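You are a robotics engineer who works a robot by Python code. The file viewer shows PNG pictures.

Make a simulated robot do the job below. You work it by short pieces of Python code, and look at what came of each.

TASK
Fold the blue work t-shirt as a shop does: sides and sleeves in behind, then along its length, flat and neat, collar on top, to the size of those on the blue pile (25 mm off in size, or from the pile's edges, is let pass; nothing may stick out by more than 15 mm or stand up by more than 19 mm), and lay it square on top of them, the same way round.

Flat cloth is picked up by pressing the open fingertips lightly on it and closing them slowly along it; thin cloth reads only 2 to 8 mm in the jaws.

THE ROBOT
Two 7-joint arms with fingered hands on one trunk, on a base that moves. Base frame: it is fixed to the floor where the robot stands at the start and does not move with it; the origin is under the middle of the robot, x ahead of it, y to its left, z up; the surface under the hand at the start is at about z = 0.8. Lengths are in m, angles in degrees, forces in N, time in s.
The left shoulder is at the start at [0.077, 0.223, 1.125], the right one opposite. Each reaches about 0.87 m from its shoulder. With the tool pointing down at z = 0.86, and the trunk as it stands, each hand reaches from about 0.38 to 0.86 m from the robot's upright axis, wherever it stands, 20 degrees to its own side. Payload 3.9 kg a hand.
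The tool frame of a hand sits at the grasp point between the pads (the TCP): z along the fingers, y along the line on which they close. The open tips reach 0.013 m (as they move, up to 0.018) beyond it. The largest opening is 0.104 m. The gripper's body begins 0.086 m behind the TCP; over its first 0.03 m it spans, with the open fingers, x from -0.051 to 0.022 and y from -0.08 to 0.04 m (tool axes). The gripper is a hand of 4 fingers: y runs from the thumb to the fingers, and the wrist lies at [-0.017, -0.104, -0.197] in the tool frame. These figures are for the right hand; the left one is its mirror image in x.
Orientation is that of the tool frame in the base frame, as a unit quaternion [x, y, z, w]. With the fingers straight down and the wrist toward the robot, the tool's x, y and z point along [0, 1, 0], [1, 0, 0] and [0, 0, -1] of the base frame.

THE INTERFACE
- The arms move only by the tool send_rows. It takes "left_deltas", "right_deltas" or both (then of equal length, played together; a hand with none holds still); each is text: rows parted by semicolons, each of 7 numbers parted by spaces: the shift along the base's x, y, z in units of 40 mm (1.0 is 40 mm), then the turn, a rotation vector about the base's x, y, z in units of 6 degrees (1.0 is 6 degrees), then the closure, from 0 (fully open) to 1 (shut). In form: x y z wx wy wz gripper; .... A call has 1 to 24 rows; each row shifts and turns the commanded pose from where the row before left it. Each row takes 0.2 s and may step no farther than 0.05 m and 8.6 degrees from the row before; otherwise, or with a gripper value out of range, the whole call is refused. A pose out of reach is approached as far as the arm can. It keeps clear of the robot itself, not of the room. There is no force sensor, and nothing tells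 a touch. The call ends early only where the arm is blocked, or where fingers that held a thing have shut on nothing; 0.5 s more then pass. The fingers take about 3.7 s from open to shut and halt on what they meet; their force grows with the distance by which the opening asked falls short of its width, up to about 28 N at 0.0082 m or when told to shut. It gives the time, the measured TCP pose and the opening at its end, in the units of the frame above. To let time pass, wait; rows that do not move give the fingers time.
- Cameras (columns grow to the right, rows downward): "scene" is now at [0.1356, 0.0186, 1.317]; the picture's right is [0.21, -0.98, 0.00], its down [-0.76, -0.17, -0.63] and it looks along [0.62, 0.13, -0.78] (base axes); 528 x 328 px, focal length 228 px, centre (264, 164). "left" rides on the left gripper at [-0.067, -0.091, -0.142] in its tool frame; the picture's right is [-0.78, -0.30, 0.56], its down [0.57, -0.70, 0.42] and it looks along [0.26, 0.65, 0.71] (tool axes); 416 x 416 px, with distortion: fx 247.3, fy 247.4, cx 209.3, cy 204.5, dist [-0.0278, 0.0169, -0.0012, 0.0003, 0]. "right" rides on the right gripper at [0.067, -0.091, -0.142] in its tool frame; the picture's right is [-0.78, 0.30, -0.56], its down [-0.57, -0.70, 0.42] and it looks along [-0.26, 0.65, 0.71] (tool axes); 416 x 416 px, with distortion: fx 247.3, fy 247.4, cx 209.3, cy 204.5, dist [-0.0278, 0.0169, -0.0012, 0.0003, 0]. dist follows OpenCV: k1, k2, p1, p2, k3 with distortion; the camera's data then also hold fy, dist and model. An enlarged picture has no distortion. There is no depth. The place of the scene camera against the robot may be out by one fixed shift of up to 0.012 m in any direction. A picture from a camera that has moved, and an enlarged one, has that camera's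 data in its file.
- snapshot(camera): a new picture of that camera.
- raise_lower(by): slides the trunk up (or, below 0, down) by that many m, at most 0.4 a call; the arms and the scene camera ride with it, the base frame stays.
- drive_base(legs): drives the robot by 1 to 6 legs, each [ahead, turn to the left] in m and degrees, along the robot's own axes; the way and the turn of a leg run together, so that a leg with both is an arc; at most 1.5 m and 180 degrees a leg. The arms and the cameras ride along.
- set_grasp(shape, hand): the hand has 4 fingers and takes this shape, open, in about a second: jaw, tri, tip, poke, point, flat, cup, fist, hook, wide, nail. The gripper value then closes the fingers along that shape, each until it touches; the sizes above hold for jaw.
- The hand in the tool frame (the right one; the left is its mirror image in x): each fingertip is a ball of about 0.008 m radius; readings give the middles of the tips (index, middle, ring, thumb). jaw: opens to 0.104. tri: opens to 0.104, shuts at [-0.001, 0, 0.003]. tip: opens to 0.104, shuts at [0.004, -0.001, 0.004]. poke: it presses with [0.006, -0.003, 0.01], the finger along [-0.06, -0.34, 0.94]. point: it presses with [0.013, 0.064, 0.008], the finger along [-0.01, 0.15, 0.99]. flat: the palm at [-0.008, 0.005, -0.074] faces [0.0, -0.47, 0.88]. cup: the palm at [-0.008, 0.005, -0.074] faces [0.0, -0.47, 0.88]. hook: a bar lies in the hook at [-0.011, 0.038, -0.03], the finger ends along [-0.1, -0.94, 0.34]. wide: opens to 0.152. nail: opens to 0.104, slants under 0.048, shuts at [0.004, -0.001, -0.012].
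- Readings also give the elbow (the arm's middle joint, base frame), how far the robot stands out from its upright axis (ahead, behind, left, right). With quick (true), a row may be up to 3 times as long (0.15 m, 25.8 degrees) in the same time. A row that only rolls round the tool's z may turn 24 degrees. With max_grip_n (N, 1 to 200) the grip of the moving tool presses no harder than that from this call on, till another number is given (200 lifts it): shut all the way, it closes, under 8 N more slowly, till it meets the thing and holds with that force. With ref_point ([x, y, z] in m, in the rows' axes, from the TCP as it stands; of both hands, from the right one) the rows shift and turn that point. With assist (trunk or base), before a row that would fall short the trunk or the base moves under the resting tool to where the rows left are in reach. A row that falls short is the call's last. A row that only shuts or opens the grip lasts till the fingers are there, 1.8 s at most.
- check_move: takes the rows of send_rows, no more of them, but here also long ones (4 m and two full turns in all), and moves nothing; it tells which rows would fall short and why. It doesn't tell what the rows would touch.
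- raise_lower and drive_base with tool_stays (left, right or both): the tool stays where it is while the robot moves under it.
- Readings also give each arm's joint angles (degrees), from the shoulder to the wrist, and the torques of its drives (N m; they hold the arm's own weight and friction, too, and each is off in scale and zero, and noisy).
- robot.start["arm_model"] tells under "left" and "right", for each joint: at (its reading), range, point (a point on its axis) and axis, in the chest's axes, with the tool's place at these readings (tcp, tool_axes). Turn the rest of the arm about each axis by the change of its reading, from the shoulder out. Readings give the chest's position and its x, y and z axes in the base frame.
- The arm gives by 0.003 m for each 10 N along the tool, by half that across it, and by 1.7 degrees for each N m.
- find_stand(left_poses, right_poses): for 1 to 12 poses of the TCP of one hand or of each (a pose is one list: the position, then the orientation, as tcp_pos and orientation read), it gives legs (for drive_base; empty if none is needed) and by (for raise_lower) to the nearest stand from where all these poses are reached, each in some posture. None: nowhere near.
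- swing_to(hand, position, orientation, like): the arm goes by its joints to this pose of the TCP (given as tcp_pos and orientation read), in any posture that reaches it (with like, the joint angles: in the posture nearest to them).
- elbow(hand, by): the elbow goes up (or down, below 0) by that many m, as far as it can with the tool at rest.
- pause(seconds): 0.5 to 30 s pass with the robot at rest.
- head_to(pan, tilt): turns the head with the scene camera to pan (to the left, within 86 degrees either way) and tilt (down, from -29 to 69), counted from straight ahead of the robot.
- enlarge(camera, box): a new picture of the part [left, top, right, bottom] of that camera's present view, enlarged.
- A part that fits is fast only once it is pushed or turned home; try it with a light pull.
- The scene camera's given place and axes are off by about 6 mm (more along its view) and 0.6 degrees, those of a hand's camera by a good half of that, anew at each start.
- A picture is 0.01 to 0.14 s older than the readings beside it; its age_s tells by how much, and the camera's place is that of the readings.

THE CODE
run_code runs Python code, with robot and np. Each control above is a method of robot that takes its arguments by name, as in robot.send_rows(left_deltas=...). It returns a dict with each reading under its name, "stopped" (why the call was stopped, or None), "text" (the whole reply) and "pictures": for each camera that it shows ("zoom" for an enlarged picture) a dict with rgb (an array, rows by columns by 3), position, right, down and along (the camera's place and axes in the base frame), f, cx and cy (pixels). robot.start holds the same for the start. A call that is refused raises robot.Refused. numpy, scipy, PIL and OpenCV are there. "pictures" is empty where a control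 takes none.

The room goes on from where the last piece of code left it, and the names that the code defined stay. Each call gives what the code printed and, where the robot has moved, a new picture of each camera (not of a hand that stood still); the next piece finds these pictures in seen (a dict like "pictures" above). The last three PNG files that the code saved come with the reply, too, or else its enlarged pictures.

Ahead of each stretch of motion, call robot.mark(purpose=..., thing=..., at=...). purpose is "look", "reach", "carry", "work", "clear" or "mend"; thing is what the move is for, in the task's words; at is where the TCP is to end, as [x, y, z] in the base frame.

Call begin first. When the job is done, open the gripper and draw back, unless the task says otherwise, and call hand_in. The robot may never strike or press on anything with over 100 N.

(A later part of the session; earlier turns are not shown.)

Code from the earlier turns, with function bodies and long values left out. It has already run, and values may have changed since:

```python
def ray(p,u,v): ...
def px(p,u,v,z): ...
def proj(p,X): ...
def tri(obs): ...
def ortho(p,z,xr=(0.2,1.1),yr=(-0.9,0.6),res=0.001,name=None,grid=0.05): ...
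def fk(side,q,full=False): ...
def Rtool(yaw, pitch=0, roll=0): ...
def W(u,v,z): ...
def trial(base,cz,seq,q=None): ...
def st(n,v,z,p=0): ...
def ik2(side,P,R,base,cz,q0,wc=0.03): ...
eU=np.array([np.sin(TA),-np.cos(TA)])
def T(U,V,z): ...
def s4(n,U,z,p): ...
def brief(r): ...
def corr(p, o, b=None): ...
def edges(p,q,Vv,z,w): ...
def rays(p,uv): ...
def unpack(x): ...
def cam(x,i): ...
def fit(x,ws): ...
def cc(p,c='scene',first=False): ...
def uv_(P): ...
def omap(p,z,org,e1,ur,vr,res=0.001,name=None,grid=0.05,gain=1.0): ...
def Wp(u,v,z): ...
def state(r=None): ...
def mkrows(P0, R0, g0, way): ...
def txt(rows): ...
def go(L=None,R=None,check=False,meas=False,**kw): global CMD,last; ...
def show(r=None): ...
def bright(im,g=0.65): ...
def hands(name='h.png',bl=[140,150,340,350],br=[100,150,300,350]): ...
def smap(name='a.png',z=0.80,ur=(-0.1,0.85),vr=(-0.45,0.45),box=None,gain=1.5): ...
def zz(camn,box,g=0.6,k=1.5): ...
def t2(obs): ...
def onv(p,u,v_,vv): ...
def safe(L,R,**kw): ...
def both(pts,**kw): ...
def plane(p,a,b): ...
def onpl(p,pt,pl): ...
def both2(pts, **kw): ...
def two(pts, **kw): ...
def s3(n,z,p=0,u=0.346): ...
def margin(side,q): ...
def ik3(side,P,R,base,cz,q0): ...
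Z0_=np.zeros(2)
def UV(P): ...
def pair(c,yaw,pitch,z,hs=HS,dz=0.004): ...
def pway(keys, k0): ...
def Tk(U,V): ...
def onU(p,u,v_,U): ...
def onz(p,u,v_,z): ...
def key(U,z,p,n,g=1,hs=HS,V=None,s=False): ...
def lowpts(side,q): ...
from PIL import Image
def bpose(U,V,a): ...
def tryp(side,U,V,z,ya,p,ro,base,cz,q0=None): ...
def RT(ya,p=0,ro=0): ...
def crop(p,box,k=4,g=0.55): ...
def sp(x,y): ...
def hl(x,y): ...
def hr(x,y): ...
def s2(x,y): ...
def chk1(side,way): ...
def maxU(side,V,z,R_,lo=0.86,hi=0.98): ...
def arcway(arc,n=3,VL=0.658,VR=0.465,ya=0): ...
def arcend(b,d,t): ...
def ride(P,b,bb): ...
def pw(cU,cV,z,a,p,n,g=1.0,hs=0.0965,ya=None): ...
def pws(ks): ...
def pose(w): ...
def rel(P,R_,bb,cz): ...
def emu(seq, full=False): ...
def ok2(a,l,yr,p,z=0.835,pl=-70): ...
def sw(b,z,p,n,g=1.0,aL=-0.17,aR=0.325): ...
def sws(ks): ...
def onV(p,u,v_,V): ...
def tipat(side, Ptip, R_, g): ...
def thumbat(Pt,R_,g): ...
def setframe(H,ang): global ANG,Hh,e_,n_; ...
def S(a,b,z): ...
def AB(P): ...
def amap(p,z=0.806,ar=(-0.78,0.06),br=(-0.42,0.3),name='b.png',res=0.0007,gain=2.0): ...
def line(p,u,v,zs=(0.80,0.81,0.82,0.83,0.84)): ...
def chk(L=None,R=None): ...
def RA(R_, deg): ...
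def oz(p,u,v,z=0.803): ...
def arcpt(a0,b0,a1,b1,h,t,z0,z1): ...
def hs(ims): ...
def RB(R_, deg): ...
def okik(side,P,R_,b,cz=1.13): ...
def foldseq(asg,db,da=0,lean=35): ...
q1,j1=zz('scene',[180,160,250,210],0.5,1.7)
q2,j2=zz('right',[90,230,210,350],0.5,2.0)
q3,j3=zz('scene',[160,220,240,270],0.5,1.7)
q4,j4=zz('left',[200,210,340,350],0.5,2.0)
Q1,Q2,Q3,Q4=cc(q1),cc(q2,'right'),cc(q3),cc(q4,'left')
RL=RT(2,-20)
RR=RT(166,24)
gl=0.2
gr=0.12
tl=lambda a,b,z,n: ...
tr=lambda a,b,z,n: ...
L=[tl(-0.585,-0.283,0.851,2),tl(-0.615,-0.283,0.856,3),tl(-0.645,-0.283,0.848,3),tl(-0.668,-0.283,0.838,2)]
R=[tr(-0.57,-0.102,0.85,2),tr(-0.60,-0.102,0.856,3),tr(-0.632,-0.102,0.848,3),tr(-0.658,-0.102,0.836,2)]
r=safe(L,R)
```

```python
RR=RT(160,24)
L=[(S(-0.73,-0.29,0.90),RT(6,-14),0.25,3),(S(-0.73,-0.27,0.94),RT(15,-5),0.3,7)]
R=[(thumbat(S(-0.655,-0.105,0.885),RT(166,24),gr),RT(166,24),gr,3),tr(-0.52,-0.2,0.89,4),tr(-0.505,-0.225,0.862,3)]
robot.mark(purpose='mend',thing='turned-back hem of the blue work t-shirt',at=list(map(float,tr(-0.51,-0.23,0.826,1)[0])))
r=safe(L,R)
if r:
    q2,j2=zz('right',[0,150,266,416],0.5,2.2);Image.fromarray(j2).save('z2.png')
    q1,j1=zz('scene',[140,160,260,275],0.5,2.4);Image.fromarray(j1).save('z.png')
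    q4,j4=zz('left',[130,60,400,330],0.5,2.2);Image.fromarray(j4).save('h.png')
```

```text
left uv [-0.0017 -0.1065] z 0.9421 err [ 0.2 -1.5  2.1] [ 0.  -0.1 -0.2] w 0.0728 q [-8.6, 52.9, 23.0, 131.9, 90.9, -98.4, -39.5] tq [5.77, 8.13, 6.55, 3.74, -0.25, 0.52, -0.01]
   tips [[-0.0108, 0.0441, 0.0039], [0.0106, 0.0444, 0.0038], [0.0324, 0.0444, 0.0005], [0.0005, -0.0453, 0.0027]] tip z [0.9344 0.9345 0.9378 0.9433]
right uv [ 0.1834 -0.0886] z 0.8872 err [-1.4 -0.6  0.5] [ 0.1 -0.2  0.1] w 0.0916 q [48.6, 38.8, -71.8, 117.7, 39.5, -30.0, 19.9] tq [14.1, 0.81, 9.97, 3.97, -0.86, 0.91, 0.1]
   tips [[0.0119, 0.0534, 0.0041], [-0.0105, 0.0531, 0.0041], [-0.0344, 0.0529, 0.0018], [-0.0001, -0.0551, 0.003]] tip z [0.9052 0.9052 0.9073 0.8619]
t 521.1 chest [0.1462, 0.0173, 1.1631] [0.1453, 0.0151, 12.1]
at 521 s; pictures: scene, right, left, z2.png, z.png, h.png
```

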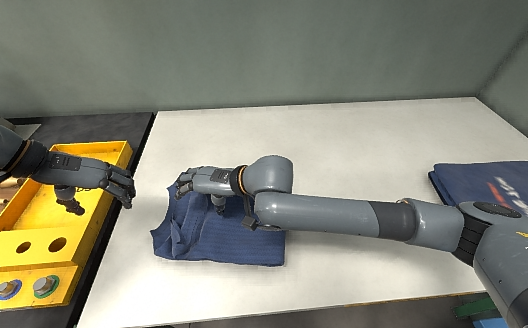

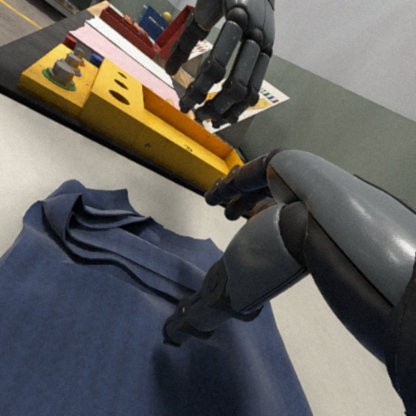

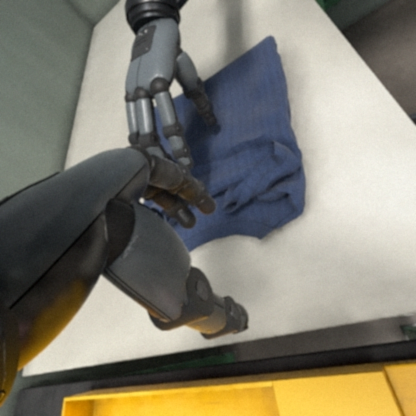

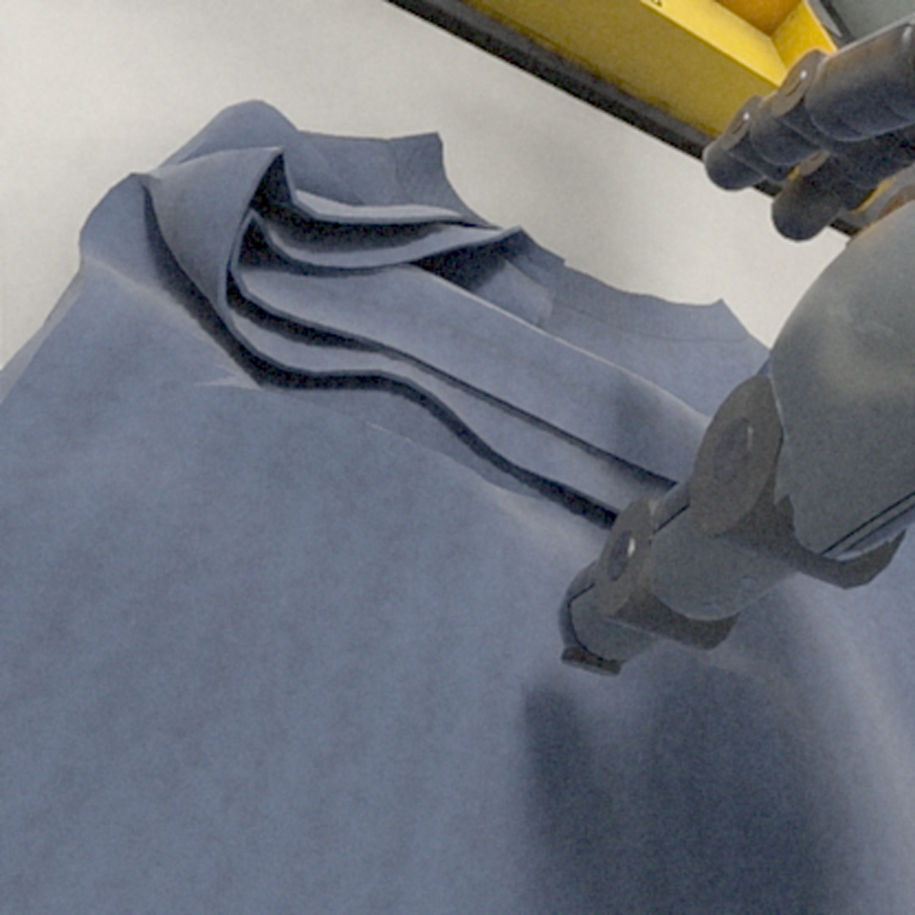

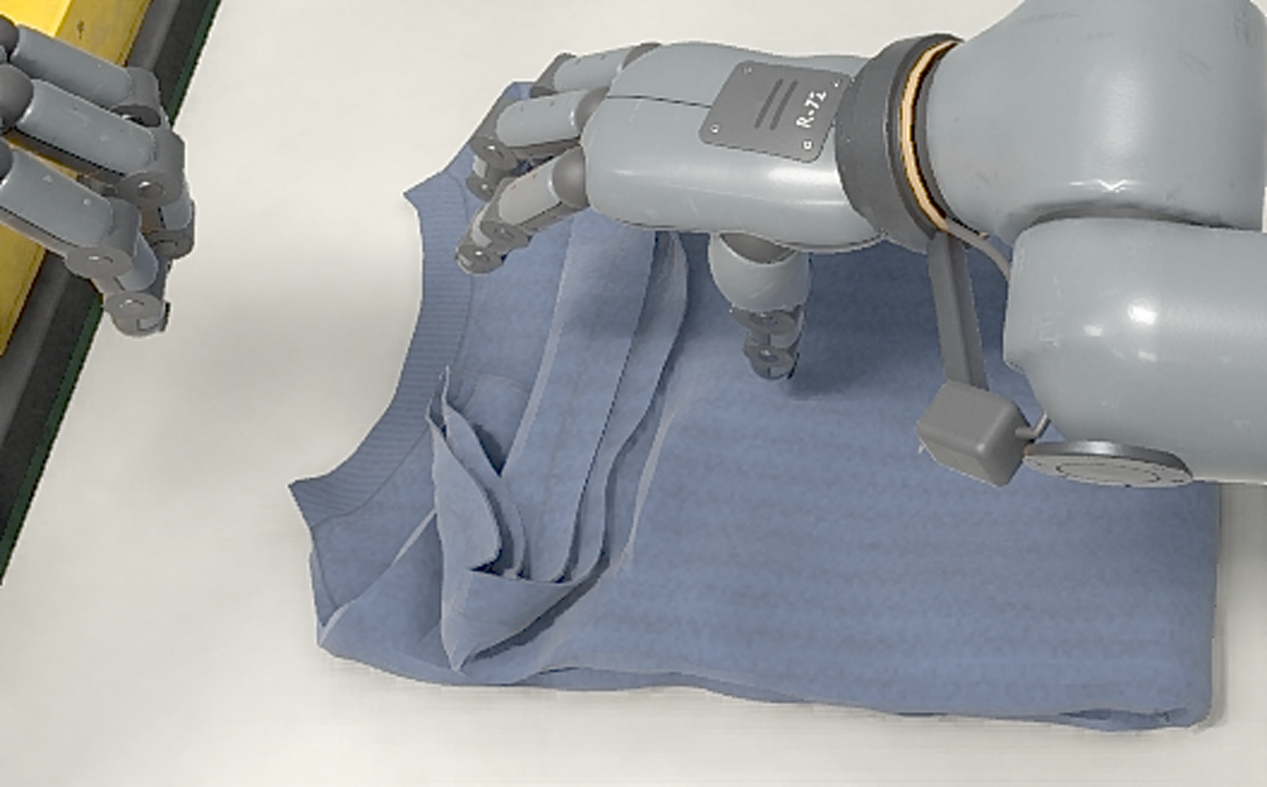

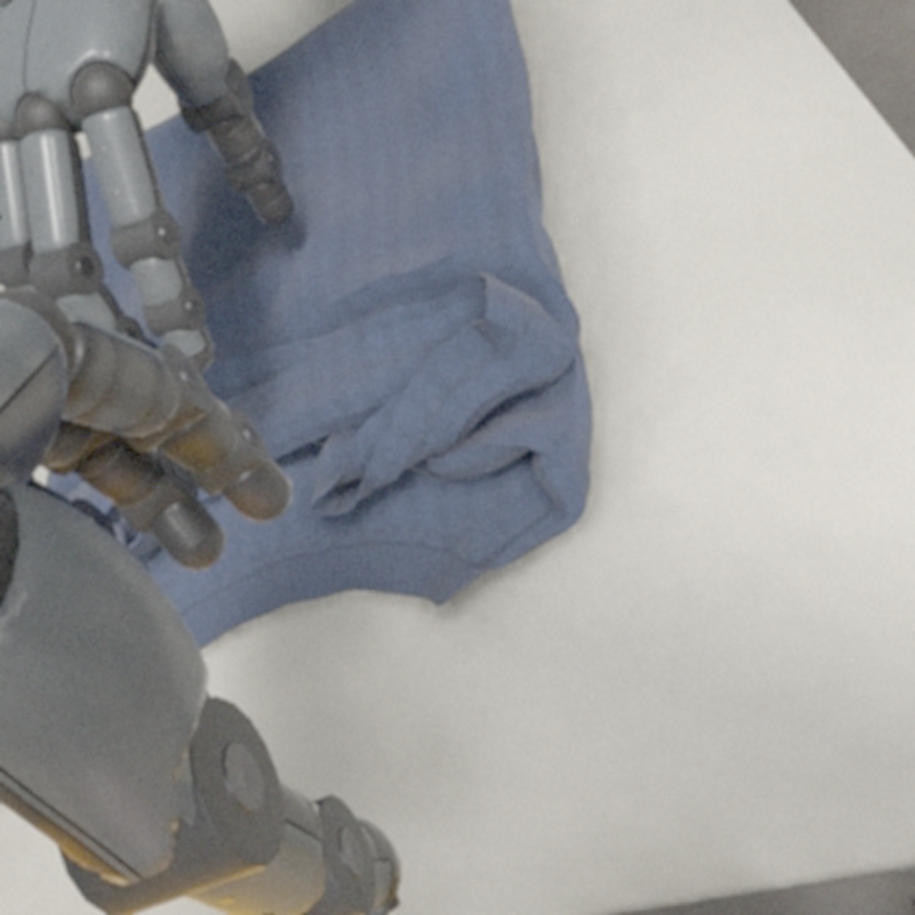

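```python
Q1,Q2,Q4=cc(q1),cc(q2,'right'),cc(q4,'left')
for nm,obs in dict(kink=[(Q1,608/2.4,562/2.4),(Q2,265/2.2,378/2.2),(Q4,455/2.2,258/2.2)],top=[(Q1,470/2.4,568/2.4),(Q2,282/2.2,150/2.2),(Q4,480/2.2,325/2.2)],corner=[(Q1,572/2.4,583/2.4),(Q4,485/2.2,275/2.2)],
  neck=[(Q1,290/2.4,486/2.4),(Q2,438/2.2,133/2.2),(Q4,440/2.2,603/2.2)],flap=[(Q1,446/2.4,368/2.4),(Q2,520/2.2,229/2.2)],arch=[(Q1,618/2.4,462/2.4),(Q2,400/2.2,382/2.2),(Q4,335/2.2,300/2.2)]).items():
    X,e=tri(obs);print(nm,AB(X[None]),e)
for u,v in [(618,462),(660,385),(685,300),(640,500)]:
    print([oz(Q1,u/2.4,v/2.4,z).tolist() for z in (0.825,0.84)])
```

```text
kink [[-0.5514 -0.2921  0.8354]] [array([ 6. , -7.2]), array([-9.8, -8.7]), array([2. , 2.6])]
top [[-0.5967 -0.3028  0.8502]] [array([ 1.7, -5.8]), array([-0.5,  0.1]), array([ 5.7, -0.3])]
corner [[-0.565  -0.3041  0.8377]] [array([ 1. , -3.4]), array([ 3.4, -0.2])]
neck [[-0.6833 -0.2598  0.818 ]] [array([ 3.7, -4.8]), array([-2.9, -2.4]), array([2.7, 1.6])]
flap [[-0.6329 -0.228   0.8343]] [array([-0.5,  4.6]), array([6.2, 0.3])]
arch [[-0.5563 -0.2561  0.8429]] [array([ 3.1, -9. ]), array([15.9, -2.1]), array([16.3, -1.2])]
[[-0.5628, -0.2558, 0.825], [-0.5581, -0.2632, 0.84]]
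[[-0.5534, -0.2236, 0.825], [-0.549, -0.2319, 0.84]]
[[-0.5508, -0.1854, 0.825], [-0.5464, -0.1947, 0.84]]
[[-0.5516, -0.2706, 0.825], [-0.5472, -0.2775, 0.84]]
at 521 s; pictures: none, as the robot has not moved
```

```python
RR=RT(166,26)
R=[tr(-0.525,-0.252,0.84,2),tr(-0.534,-0.254,0.8255,2),tr(-0.578,-0.254,0.8265,5)]
r=safe(None,R)
if r:
    q2,j2=zz('right',[0,150,266,416],0.5,2.2);Image.fromarray(j2).save('z2.png')
    q1,j1=zz('scene',[140,160,260,275],0.5,2.4);Image.fromarray(j1).save('z.png')
```

```text
left uv [-0.0016 -0.1065] z 0.942 err [ 0.2 -1.6  2. ] [ 0.  -0.1 -0.3] w 0.0728 q [-8.6, 52.9, 23.0, 132.0, 90.9, -98.4, -39.5] tq [6.21, 8.53, 6.65, 3.66, -0.19, 0.53, 0.04]
   tips [[-0.0108, 0.0441, 0.0039], [0.0106, 0.0444, 0.0038], [0.0324, 0.0444, 0.0005], [0.0005, -0.0453, 0.0027]] tip z [0.9343 0.9344 0.9377 0.9432]
right uv [ 0.1047 -0.1062] z 0.8533 err [-0.9 -0.3  0.5] [-0.1  0.2  0.2] w 0.0904 q [48.4, 25.5, -76.2, 107.3, 37.7, -26.8, 16.0] tq [12.71, -1.51, 10.13, 4.77, -0.94, 0.98, 0.15]
   tips [[0.0119, 0.0534, 0.0041], [-0.0105, 0.0531, 0.0041], [-0.0344, 0.0529, 0.0018], [-0.0001, -0.0551, 0.003]] tip z [0.873  0.8728 0.8747 0.8265]
t 523.3 chest [0.1463, 0.0173, 1.1631] [0.1453, 0.0151, 12.1]
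at 523 s; pictures: scene, right, z2.png, z.png
```

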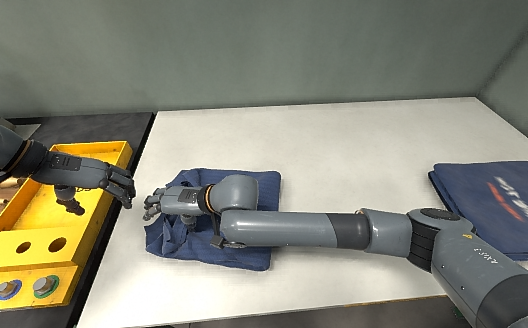

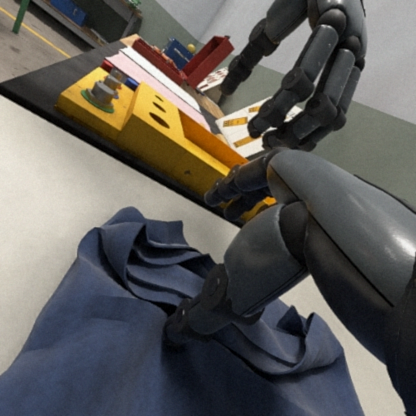

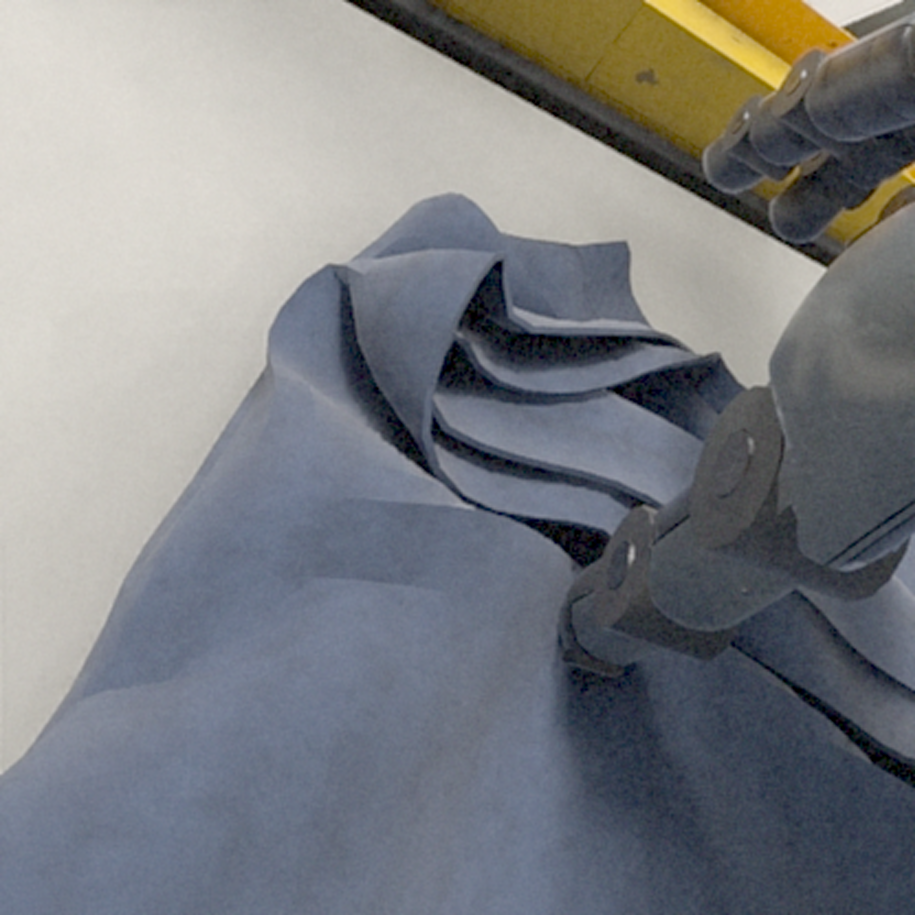

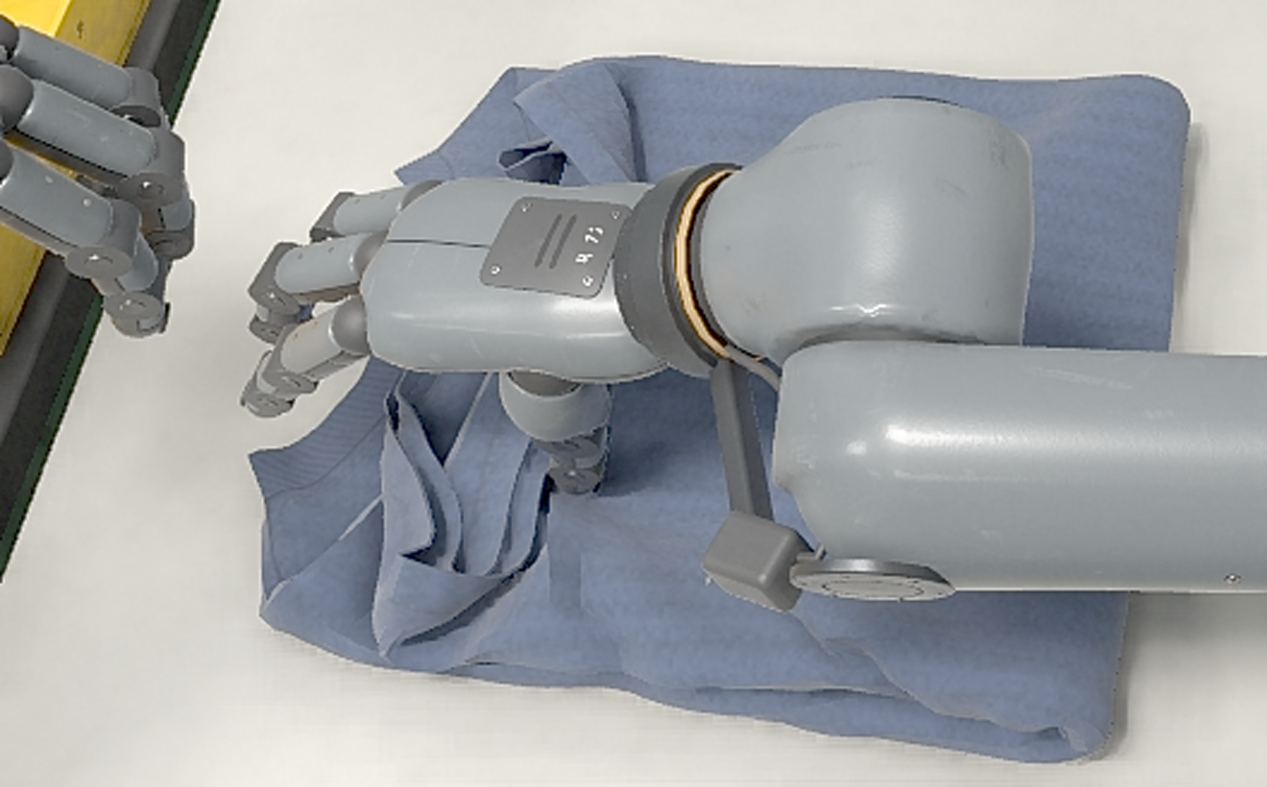

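```python
R=[tr(-0.578,-0.254,0.835,2),tr(-0.608,-0.252,0.838,4)]
r=safe(None,R)
if r:
    q2,j2=zz('right',[0,150,266,416],0.5,2.2);Image.fromarray(j2).save('z2.png')
    q1,j1=zz('scene',[130,160,290,275],0.5,2.4);Image.fromarray(j1).save('z.png')
```

```text
left uv [-0.0016 -0.1065] z 0.9423 err [ 0.2 -1.6  2.3] [ 0.  -0.1 -0.2] w 0.072 q [-8.6, 52.9, 23.0, 132.0, 90.9, -98.5, -39.6] tq [5.82, 7.95, 6.36, 3.9, -0.11, 0.57, 0.04]
   tips [[-0.0108, 0.0441, 0.0039], [0.0109, 0.0433, 0.0046], [0.0324, 0.0444, 0.0005], [0.0005, -0.0453, 0.0027]] tip z [0.9346 0.934  0.938  0.9435]
right uv [ 0.0766 -0.0983] z 0.8646 err [-0.9 -1.2  0.3] [0.  0.2 0.1] w 0.0936 q [50.4, 20.3, -75.5, 103.4, 37.7, -28.5, 17.1] tq [13.27, -1.53, 10.09, 5.35, -0.97, 1.27, 0.12]
   tips [[0.0119, 0.0534, 0.0041], [-0.0105, 0.0531, 0.0041], [-0.0344, 0.0529, 0.0018], [-0.0001, -0.0551, 0.003]] tip z [0.8844 0.8842 0.8861 0.8377]
t 525.1 chest [0.1462, 0.0171, 1.1631] [0.1453, 0.0151, 12.1]
at 525 s; pictures: scene, right, z2.png, z.png
```

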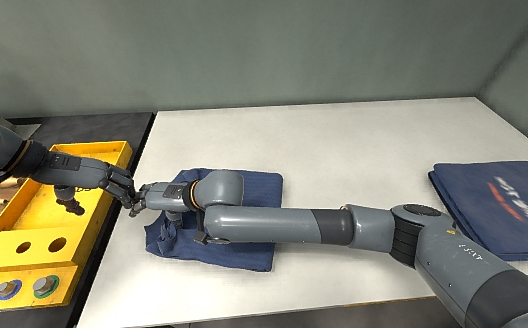

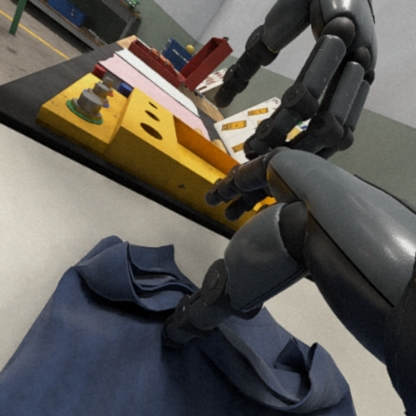

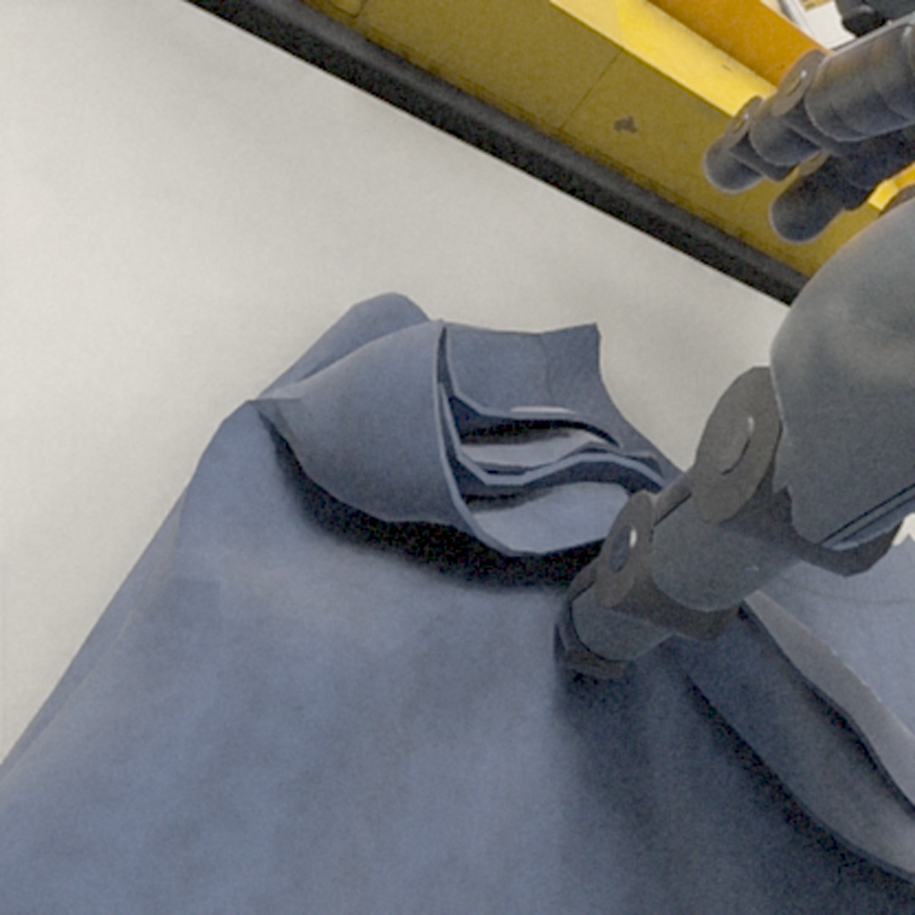

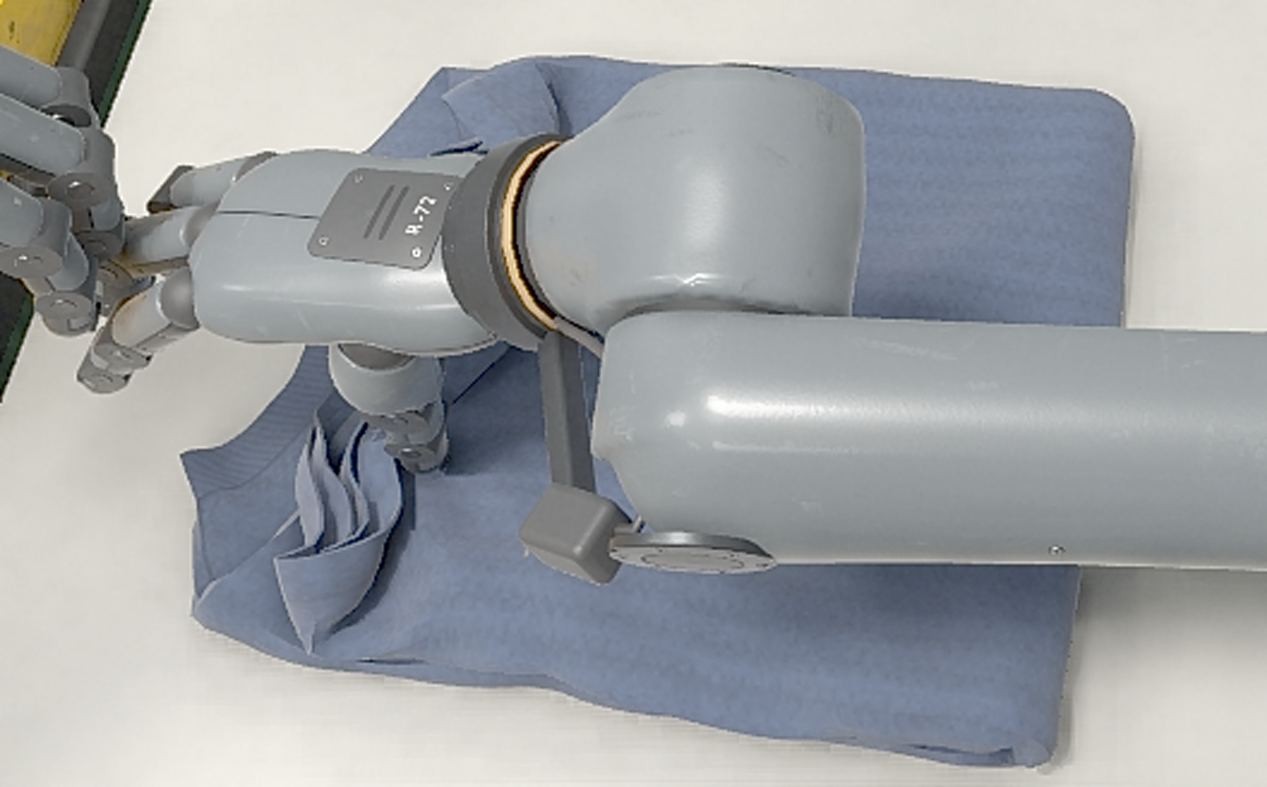

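```python
tr2=lambda a,b,z,g,n:(thumbat(S(a,b,z),RR,g),RR,g,n)
R=[tr2(-0.612,-0.252,0.839,0.14,2),tr2(-0.638,-0.257,0.843,0.2,3),tr2(-0.668,-0.263,0.839,0.28,3),tr2(-0.695,-0.268,0.83,0.35,3)]
L=[(S(-0.76,-0.28,1.02),RT(20,0),0.3,4),(S(-0.76,-0.28,1.02),RT(20,0),0.3,7)]
r=safe(L,R)
if r:
    q4,j4=zz('left',[130,20,400,290],0.5,2.2);Image.fromarray(j4).save('h.png')
    q1,j1=zz('scene',[130,160,290,275],0.5,2.4);Image.fromarray(j1).save('z.png')
```

```text
left uv [-0.0333 -0.111 ] z 1.0223 err [-0.6 -1.7  2.3] [ 0.1  0.  -0.2] w 0.0732 q [-11.0, 60.1, 38.7, 129.2, 106.3, -98.9, -34.9] tq [5.44, 9.48, 6.89, 2.13, -0.14, 0.63, 0.02]
   tips [[-0.0108, 0.0441, 0.0039], [0.011, 0.0447, 0.0045], [0.0324, 0.0444, 0.0005], [0.0005, -0.0453, 0.0027]] tip z [1.0183 1.0177 1.0217 1.0197]
right uv [-0.0027 -0.0997] z 0.8516 err [-1.2 -0.4  0.4] [0.  0.2 0.1] w 0.0692 q [50.5, 4.9, -76.3, 89.1, 32.7, -28.7, 18.6] tq [12.5, -4.09, 9.27, 5.26, -0.98, 1.09, 0.09]
   tips [[0.0108, 0.0411, 0.0033], [-0.0117, 0.0416, 0.0042], [-0.0326, 0.0415, 0.0008], [0.0005, -0.0418, 0.0028]] tip z [0.8667 0.866  0.869  0.8307]
t 528.0 chest [0.1463, 0.0176, 1.1643] [0.1453, 0.0151, 12.1]
at 528 s; pictures: scene, right, left, h.png, z.png
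```

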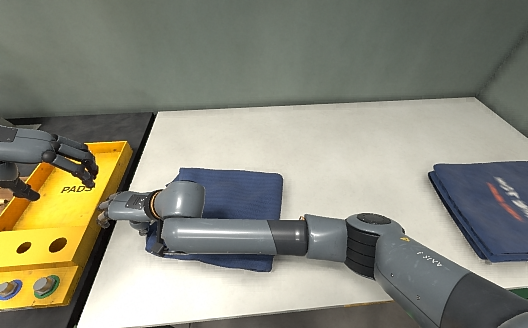

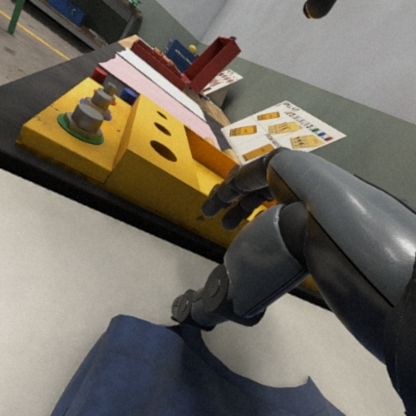

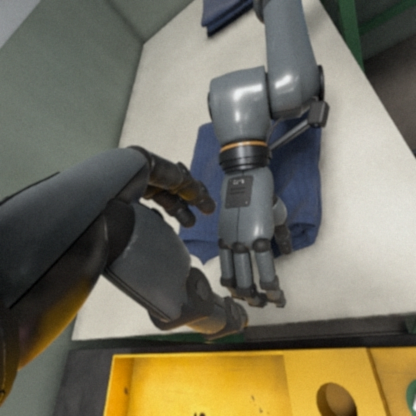

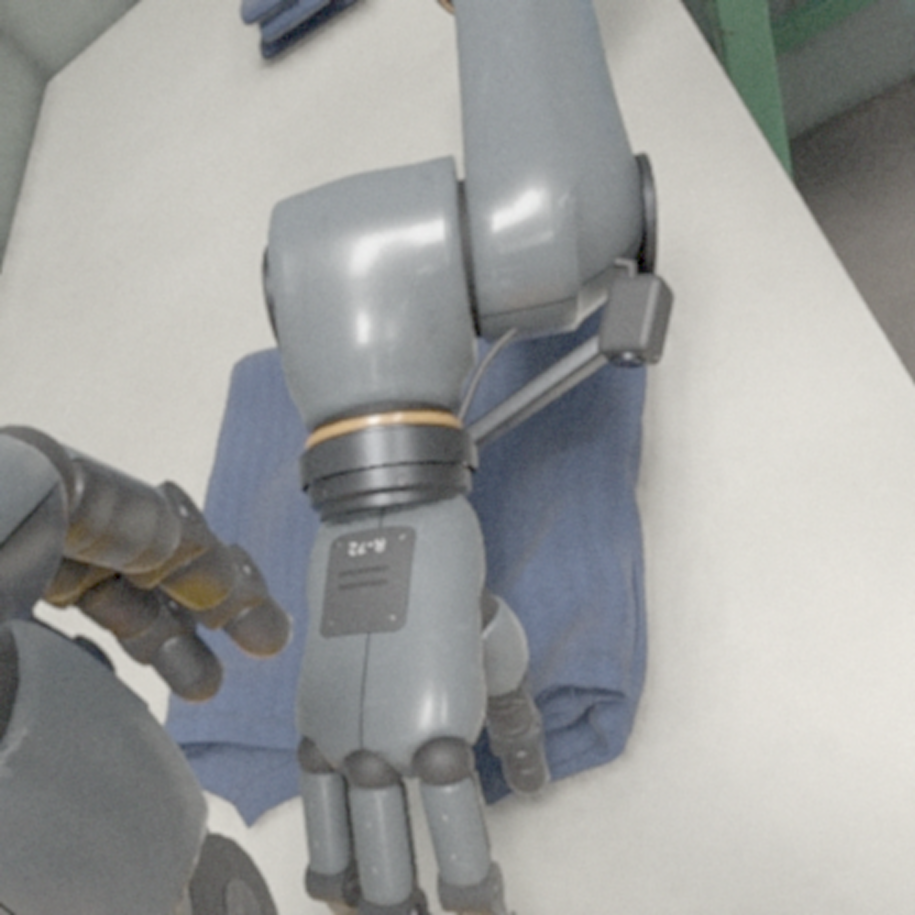

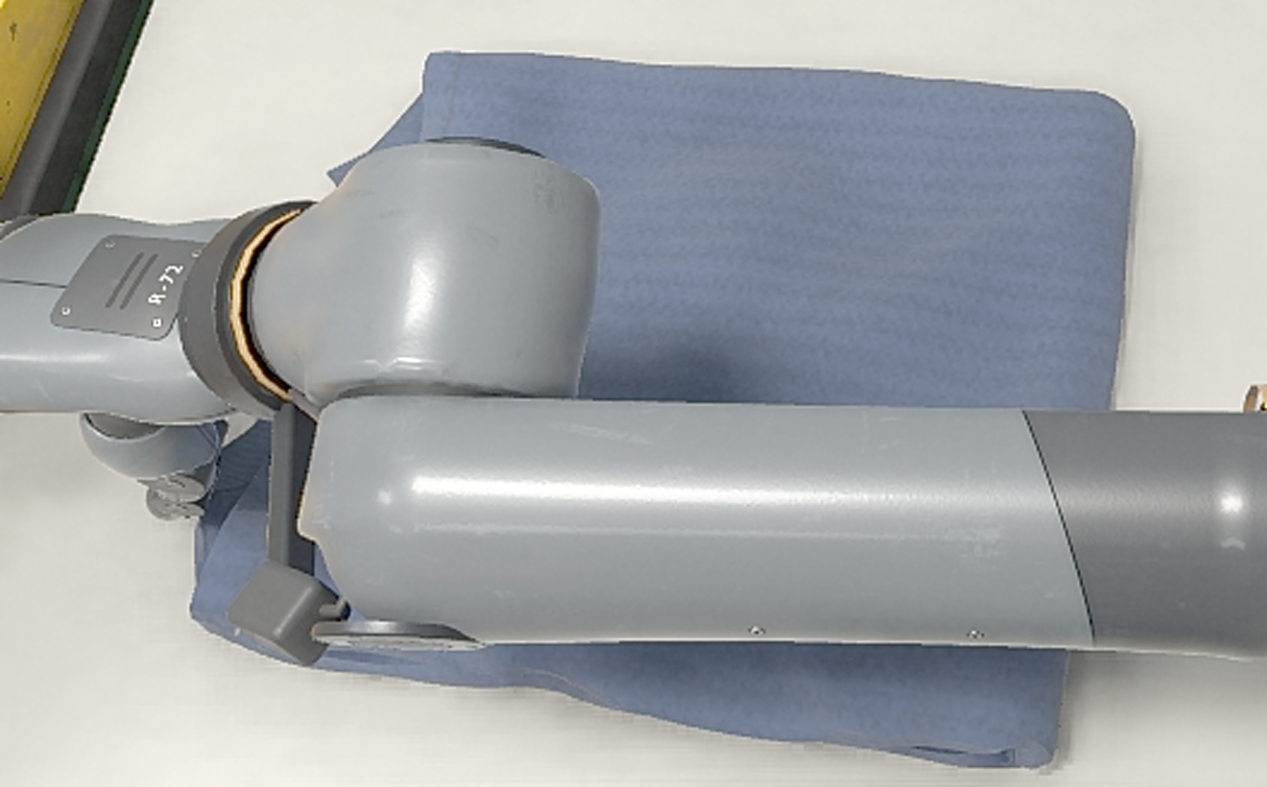

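```python
robot.mark(purpose='clear',thing='hem of the blue work t-shirt',at=list(map(float,S(-0.25,-0.25,0.92))))
R=[(S(-0.73,-0.258,0.90),RT(163,22),0.35,2),(S(-0.6,-0.25,0.93),RT(150,14),0.4,4),(S(-0.25,-0.25,0.93),RT(115,0),0.45,9)]
r=safe(None,R)
if r:
    q4,j4=zz('left',[150,50,350,300],0.5,2.4);Image.fromarray(j4).save('h.png')
    q1,j1=zz('scene',[130,155,310,285],0.5,2.8);Image.fromarray(j1).save('z.png')
    amap(q1,z=0.815,ar=(-0.76,-0.28),br=(-0.4,0.0),res=0.0005)
```

```text
right hand would fall short: row 14, 15 (row 14: the arm would meet the robot's body; short by 0.012 m and 1.0 degrees; another posture of the arm reaches the last pose; with assist the robot looks for a place from which the rows are in reach)
right fingertips at the last pose, as now bent (base frame): [[0.598, -0.004, 0.927], [0.613, -0.02, 0.927], [0.627, -0.037, 0.931], [0.543, -0.068, 0.927]]
at 528 s; pictures: scene
```

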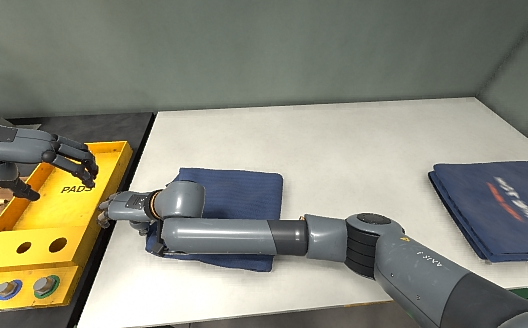

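```python
R=[(S(-0.73,-0.258,0.90),RT(163,22),0.35,2),(S(-0.6,-0.23,0.93),RT(150,14),0.4,4),(S(-0.24,-0.19,0.93),RT(125,0),0.45,9)]
r=safe(None,R)
if r:
    q4,j4=zz('left',[150,50,350,300],0.5,2.4);Image.fromarray(j4).save('h.png')
    q1,j1=zz('scene',[130,155,310,285],0.5,2.8);Image.fromarray(j1).save('z.png')
    amap(q1,z=0.815,ar=(-0.76,-0.28),br=(-0.4,0.0),res=0.0005)
```

```text
left uv [-0.0331 -0.1106] z 1.022 err [-0.2 -1.7  2. ] [ 0.   0.  -0.2] w 0.0732 q [-11.0, 60.1, 38.7, 129.2, 106.4, -98.9, -34.9] tq [5.66, 10.37, 6.73, 2.48, -0.17, 0.65, 0.01]
   tips [[-0.0108, 0.0441, 0.0039], [0.011, 0.0447, 0.0045], [0.0324, 0.0444, 0.0005], [0.0005, -0.0453, 0.0027]] tip z [1.0181 1.0175 1.0215 1.0193]
right uv [ 0.4926 -0.1298] z 0.9309 err [-0.7 -0.1  0.9] [ 0.4 -0.1  0.2] w 0.058 q [23.8, 80.0, -33.8, 140.8, 60.4, -55.1, 27.6] tq [9.95, 6.48, 9.28, 1.16, -1.06, 0.56, 0.13]
   tips [[0.0103, 0.0374, 0.0035], [-0.0108, 0.0355, 0.0039], [-0.0325, 0.0362, -0.0002], [0.0001, -0.0381, 0.0034]] tip z [0.9277 0.9272 0.9313 0.9272]
t 531.6 chest [0.1465, 0.0176, 1.164] [0.1453, 0.0151, 12.1]
at 532 s; pictures: scene, right, h.png, z.png, b.png
```

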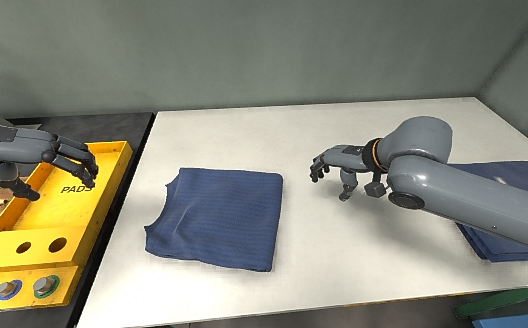

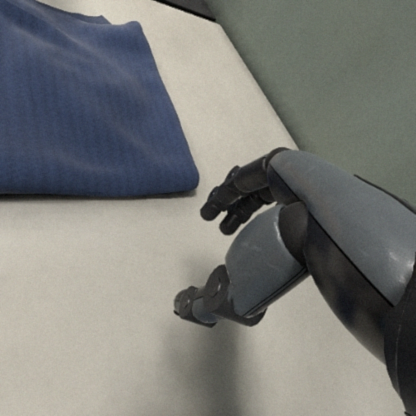

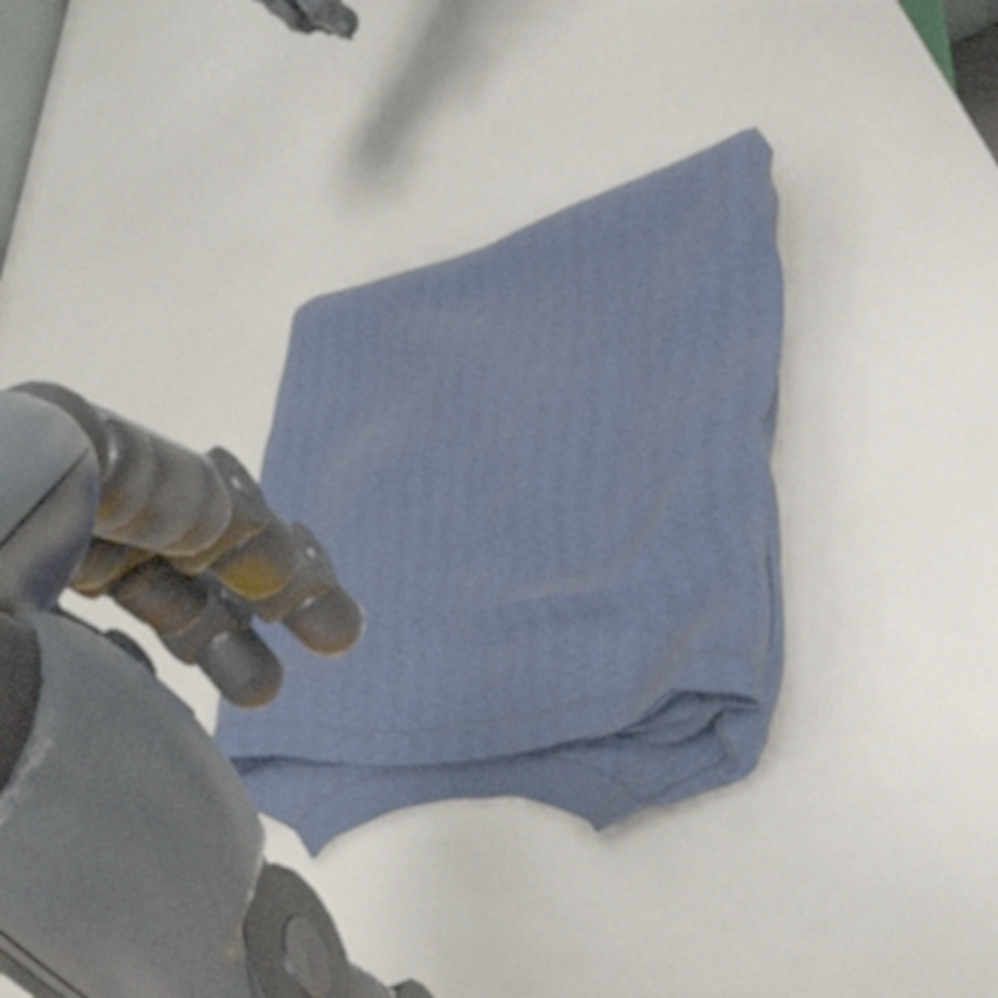

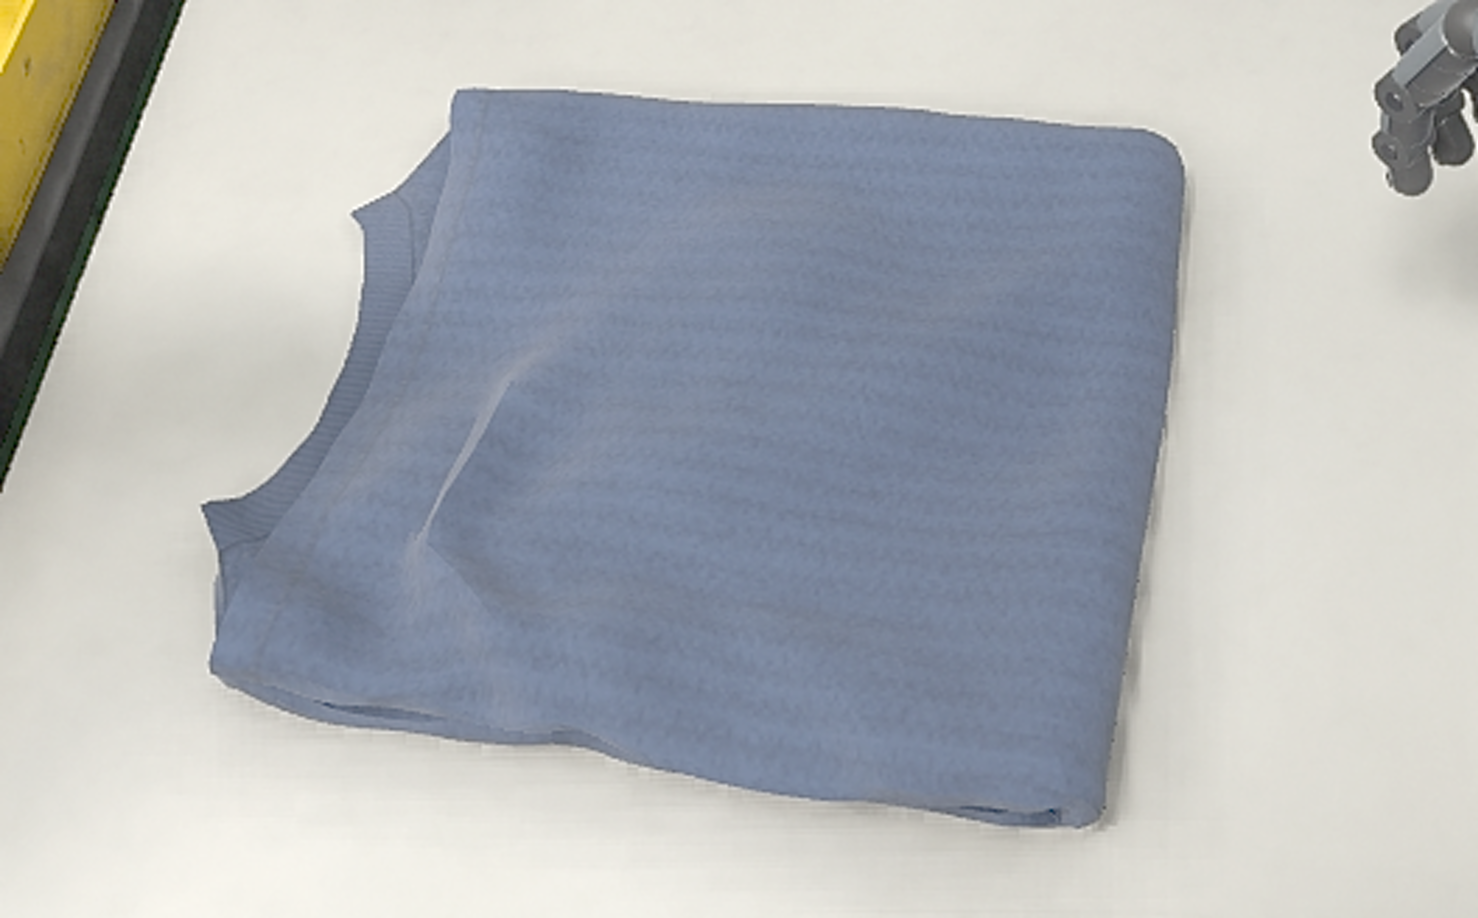

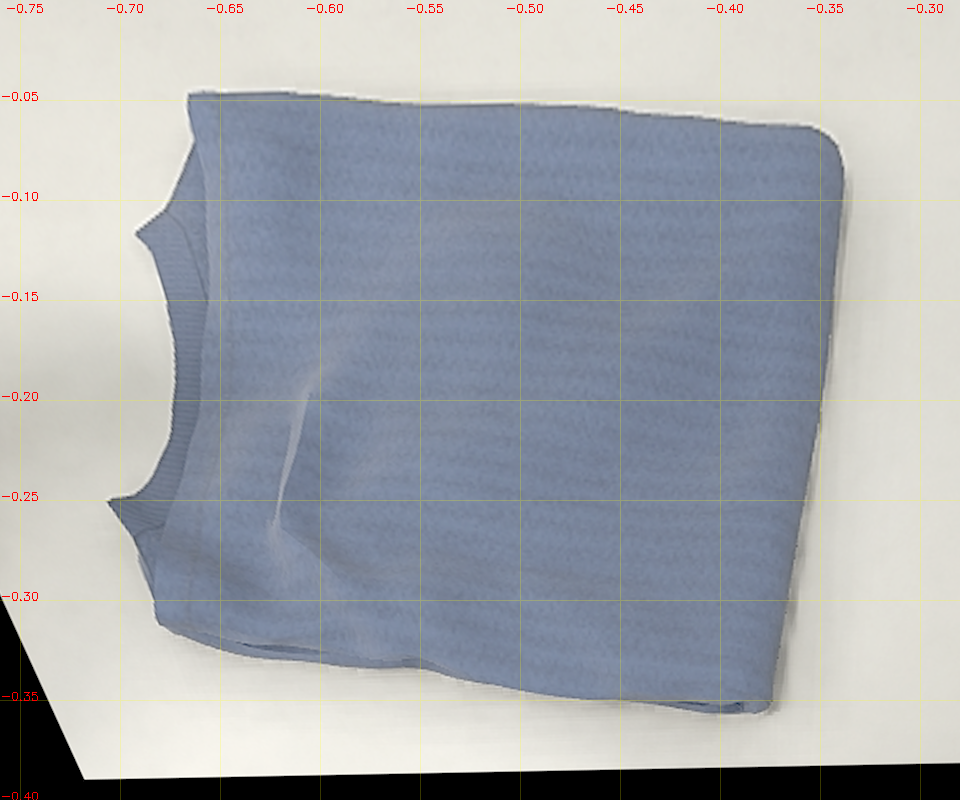

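```python
pe,je=zz('scene',[60,270,460,328],0.6,3.0);Image.fromarray(je).save('z.png')
omap(cc(pe),0.80,Z0_,eU,(-0.35,0.45),(0.33,0.43),res=0.0005,name='b.png',grid=0.02,gain=1.0)
for a_,b_ in [(-0.695,-0.113),(-0.71,-0.25),(-0.34,-0.09),(-0.375,-0.35),(-0.5,-0.345),(-0.47,-0.06)]: print(np.round(UV(S(a_,b_,0.81))[0],4))
```

```text
[-0.2254  0.7155  0.81  ]
[-0.2527  0.5804  0.81  ]
[0.1302 0.7062 0.81  ]
[0.0718 0.4504 0.81  ]
[-0.0522  0.4667  0.81  ]
[0.0035 0.7478 0.81  ]
at 532 s; pictures: z.png, b.png
```

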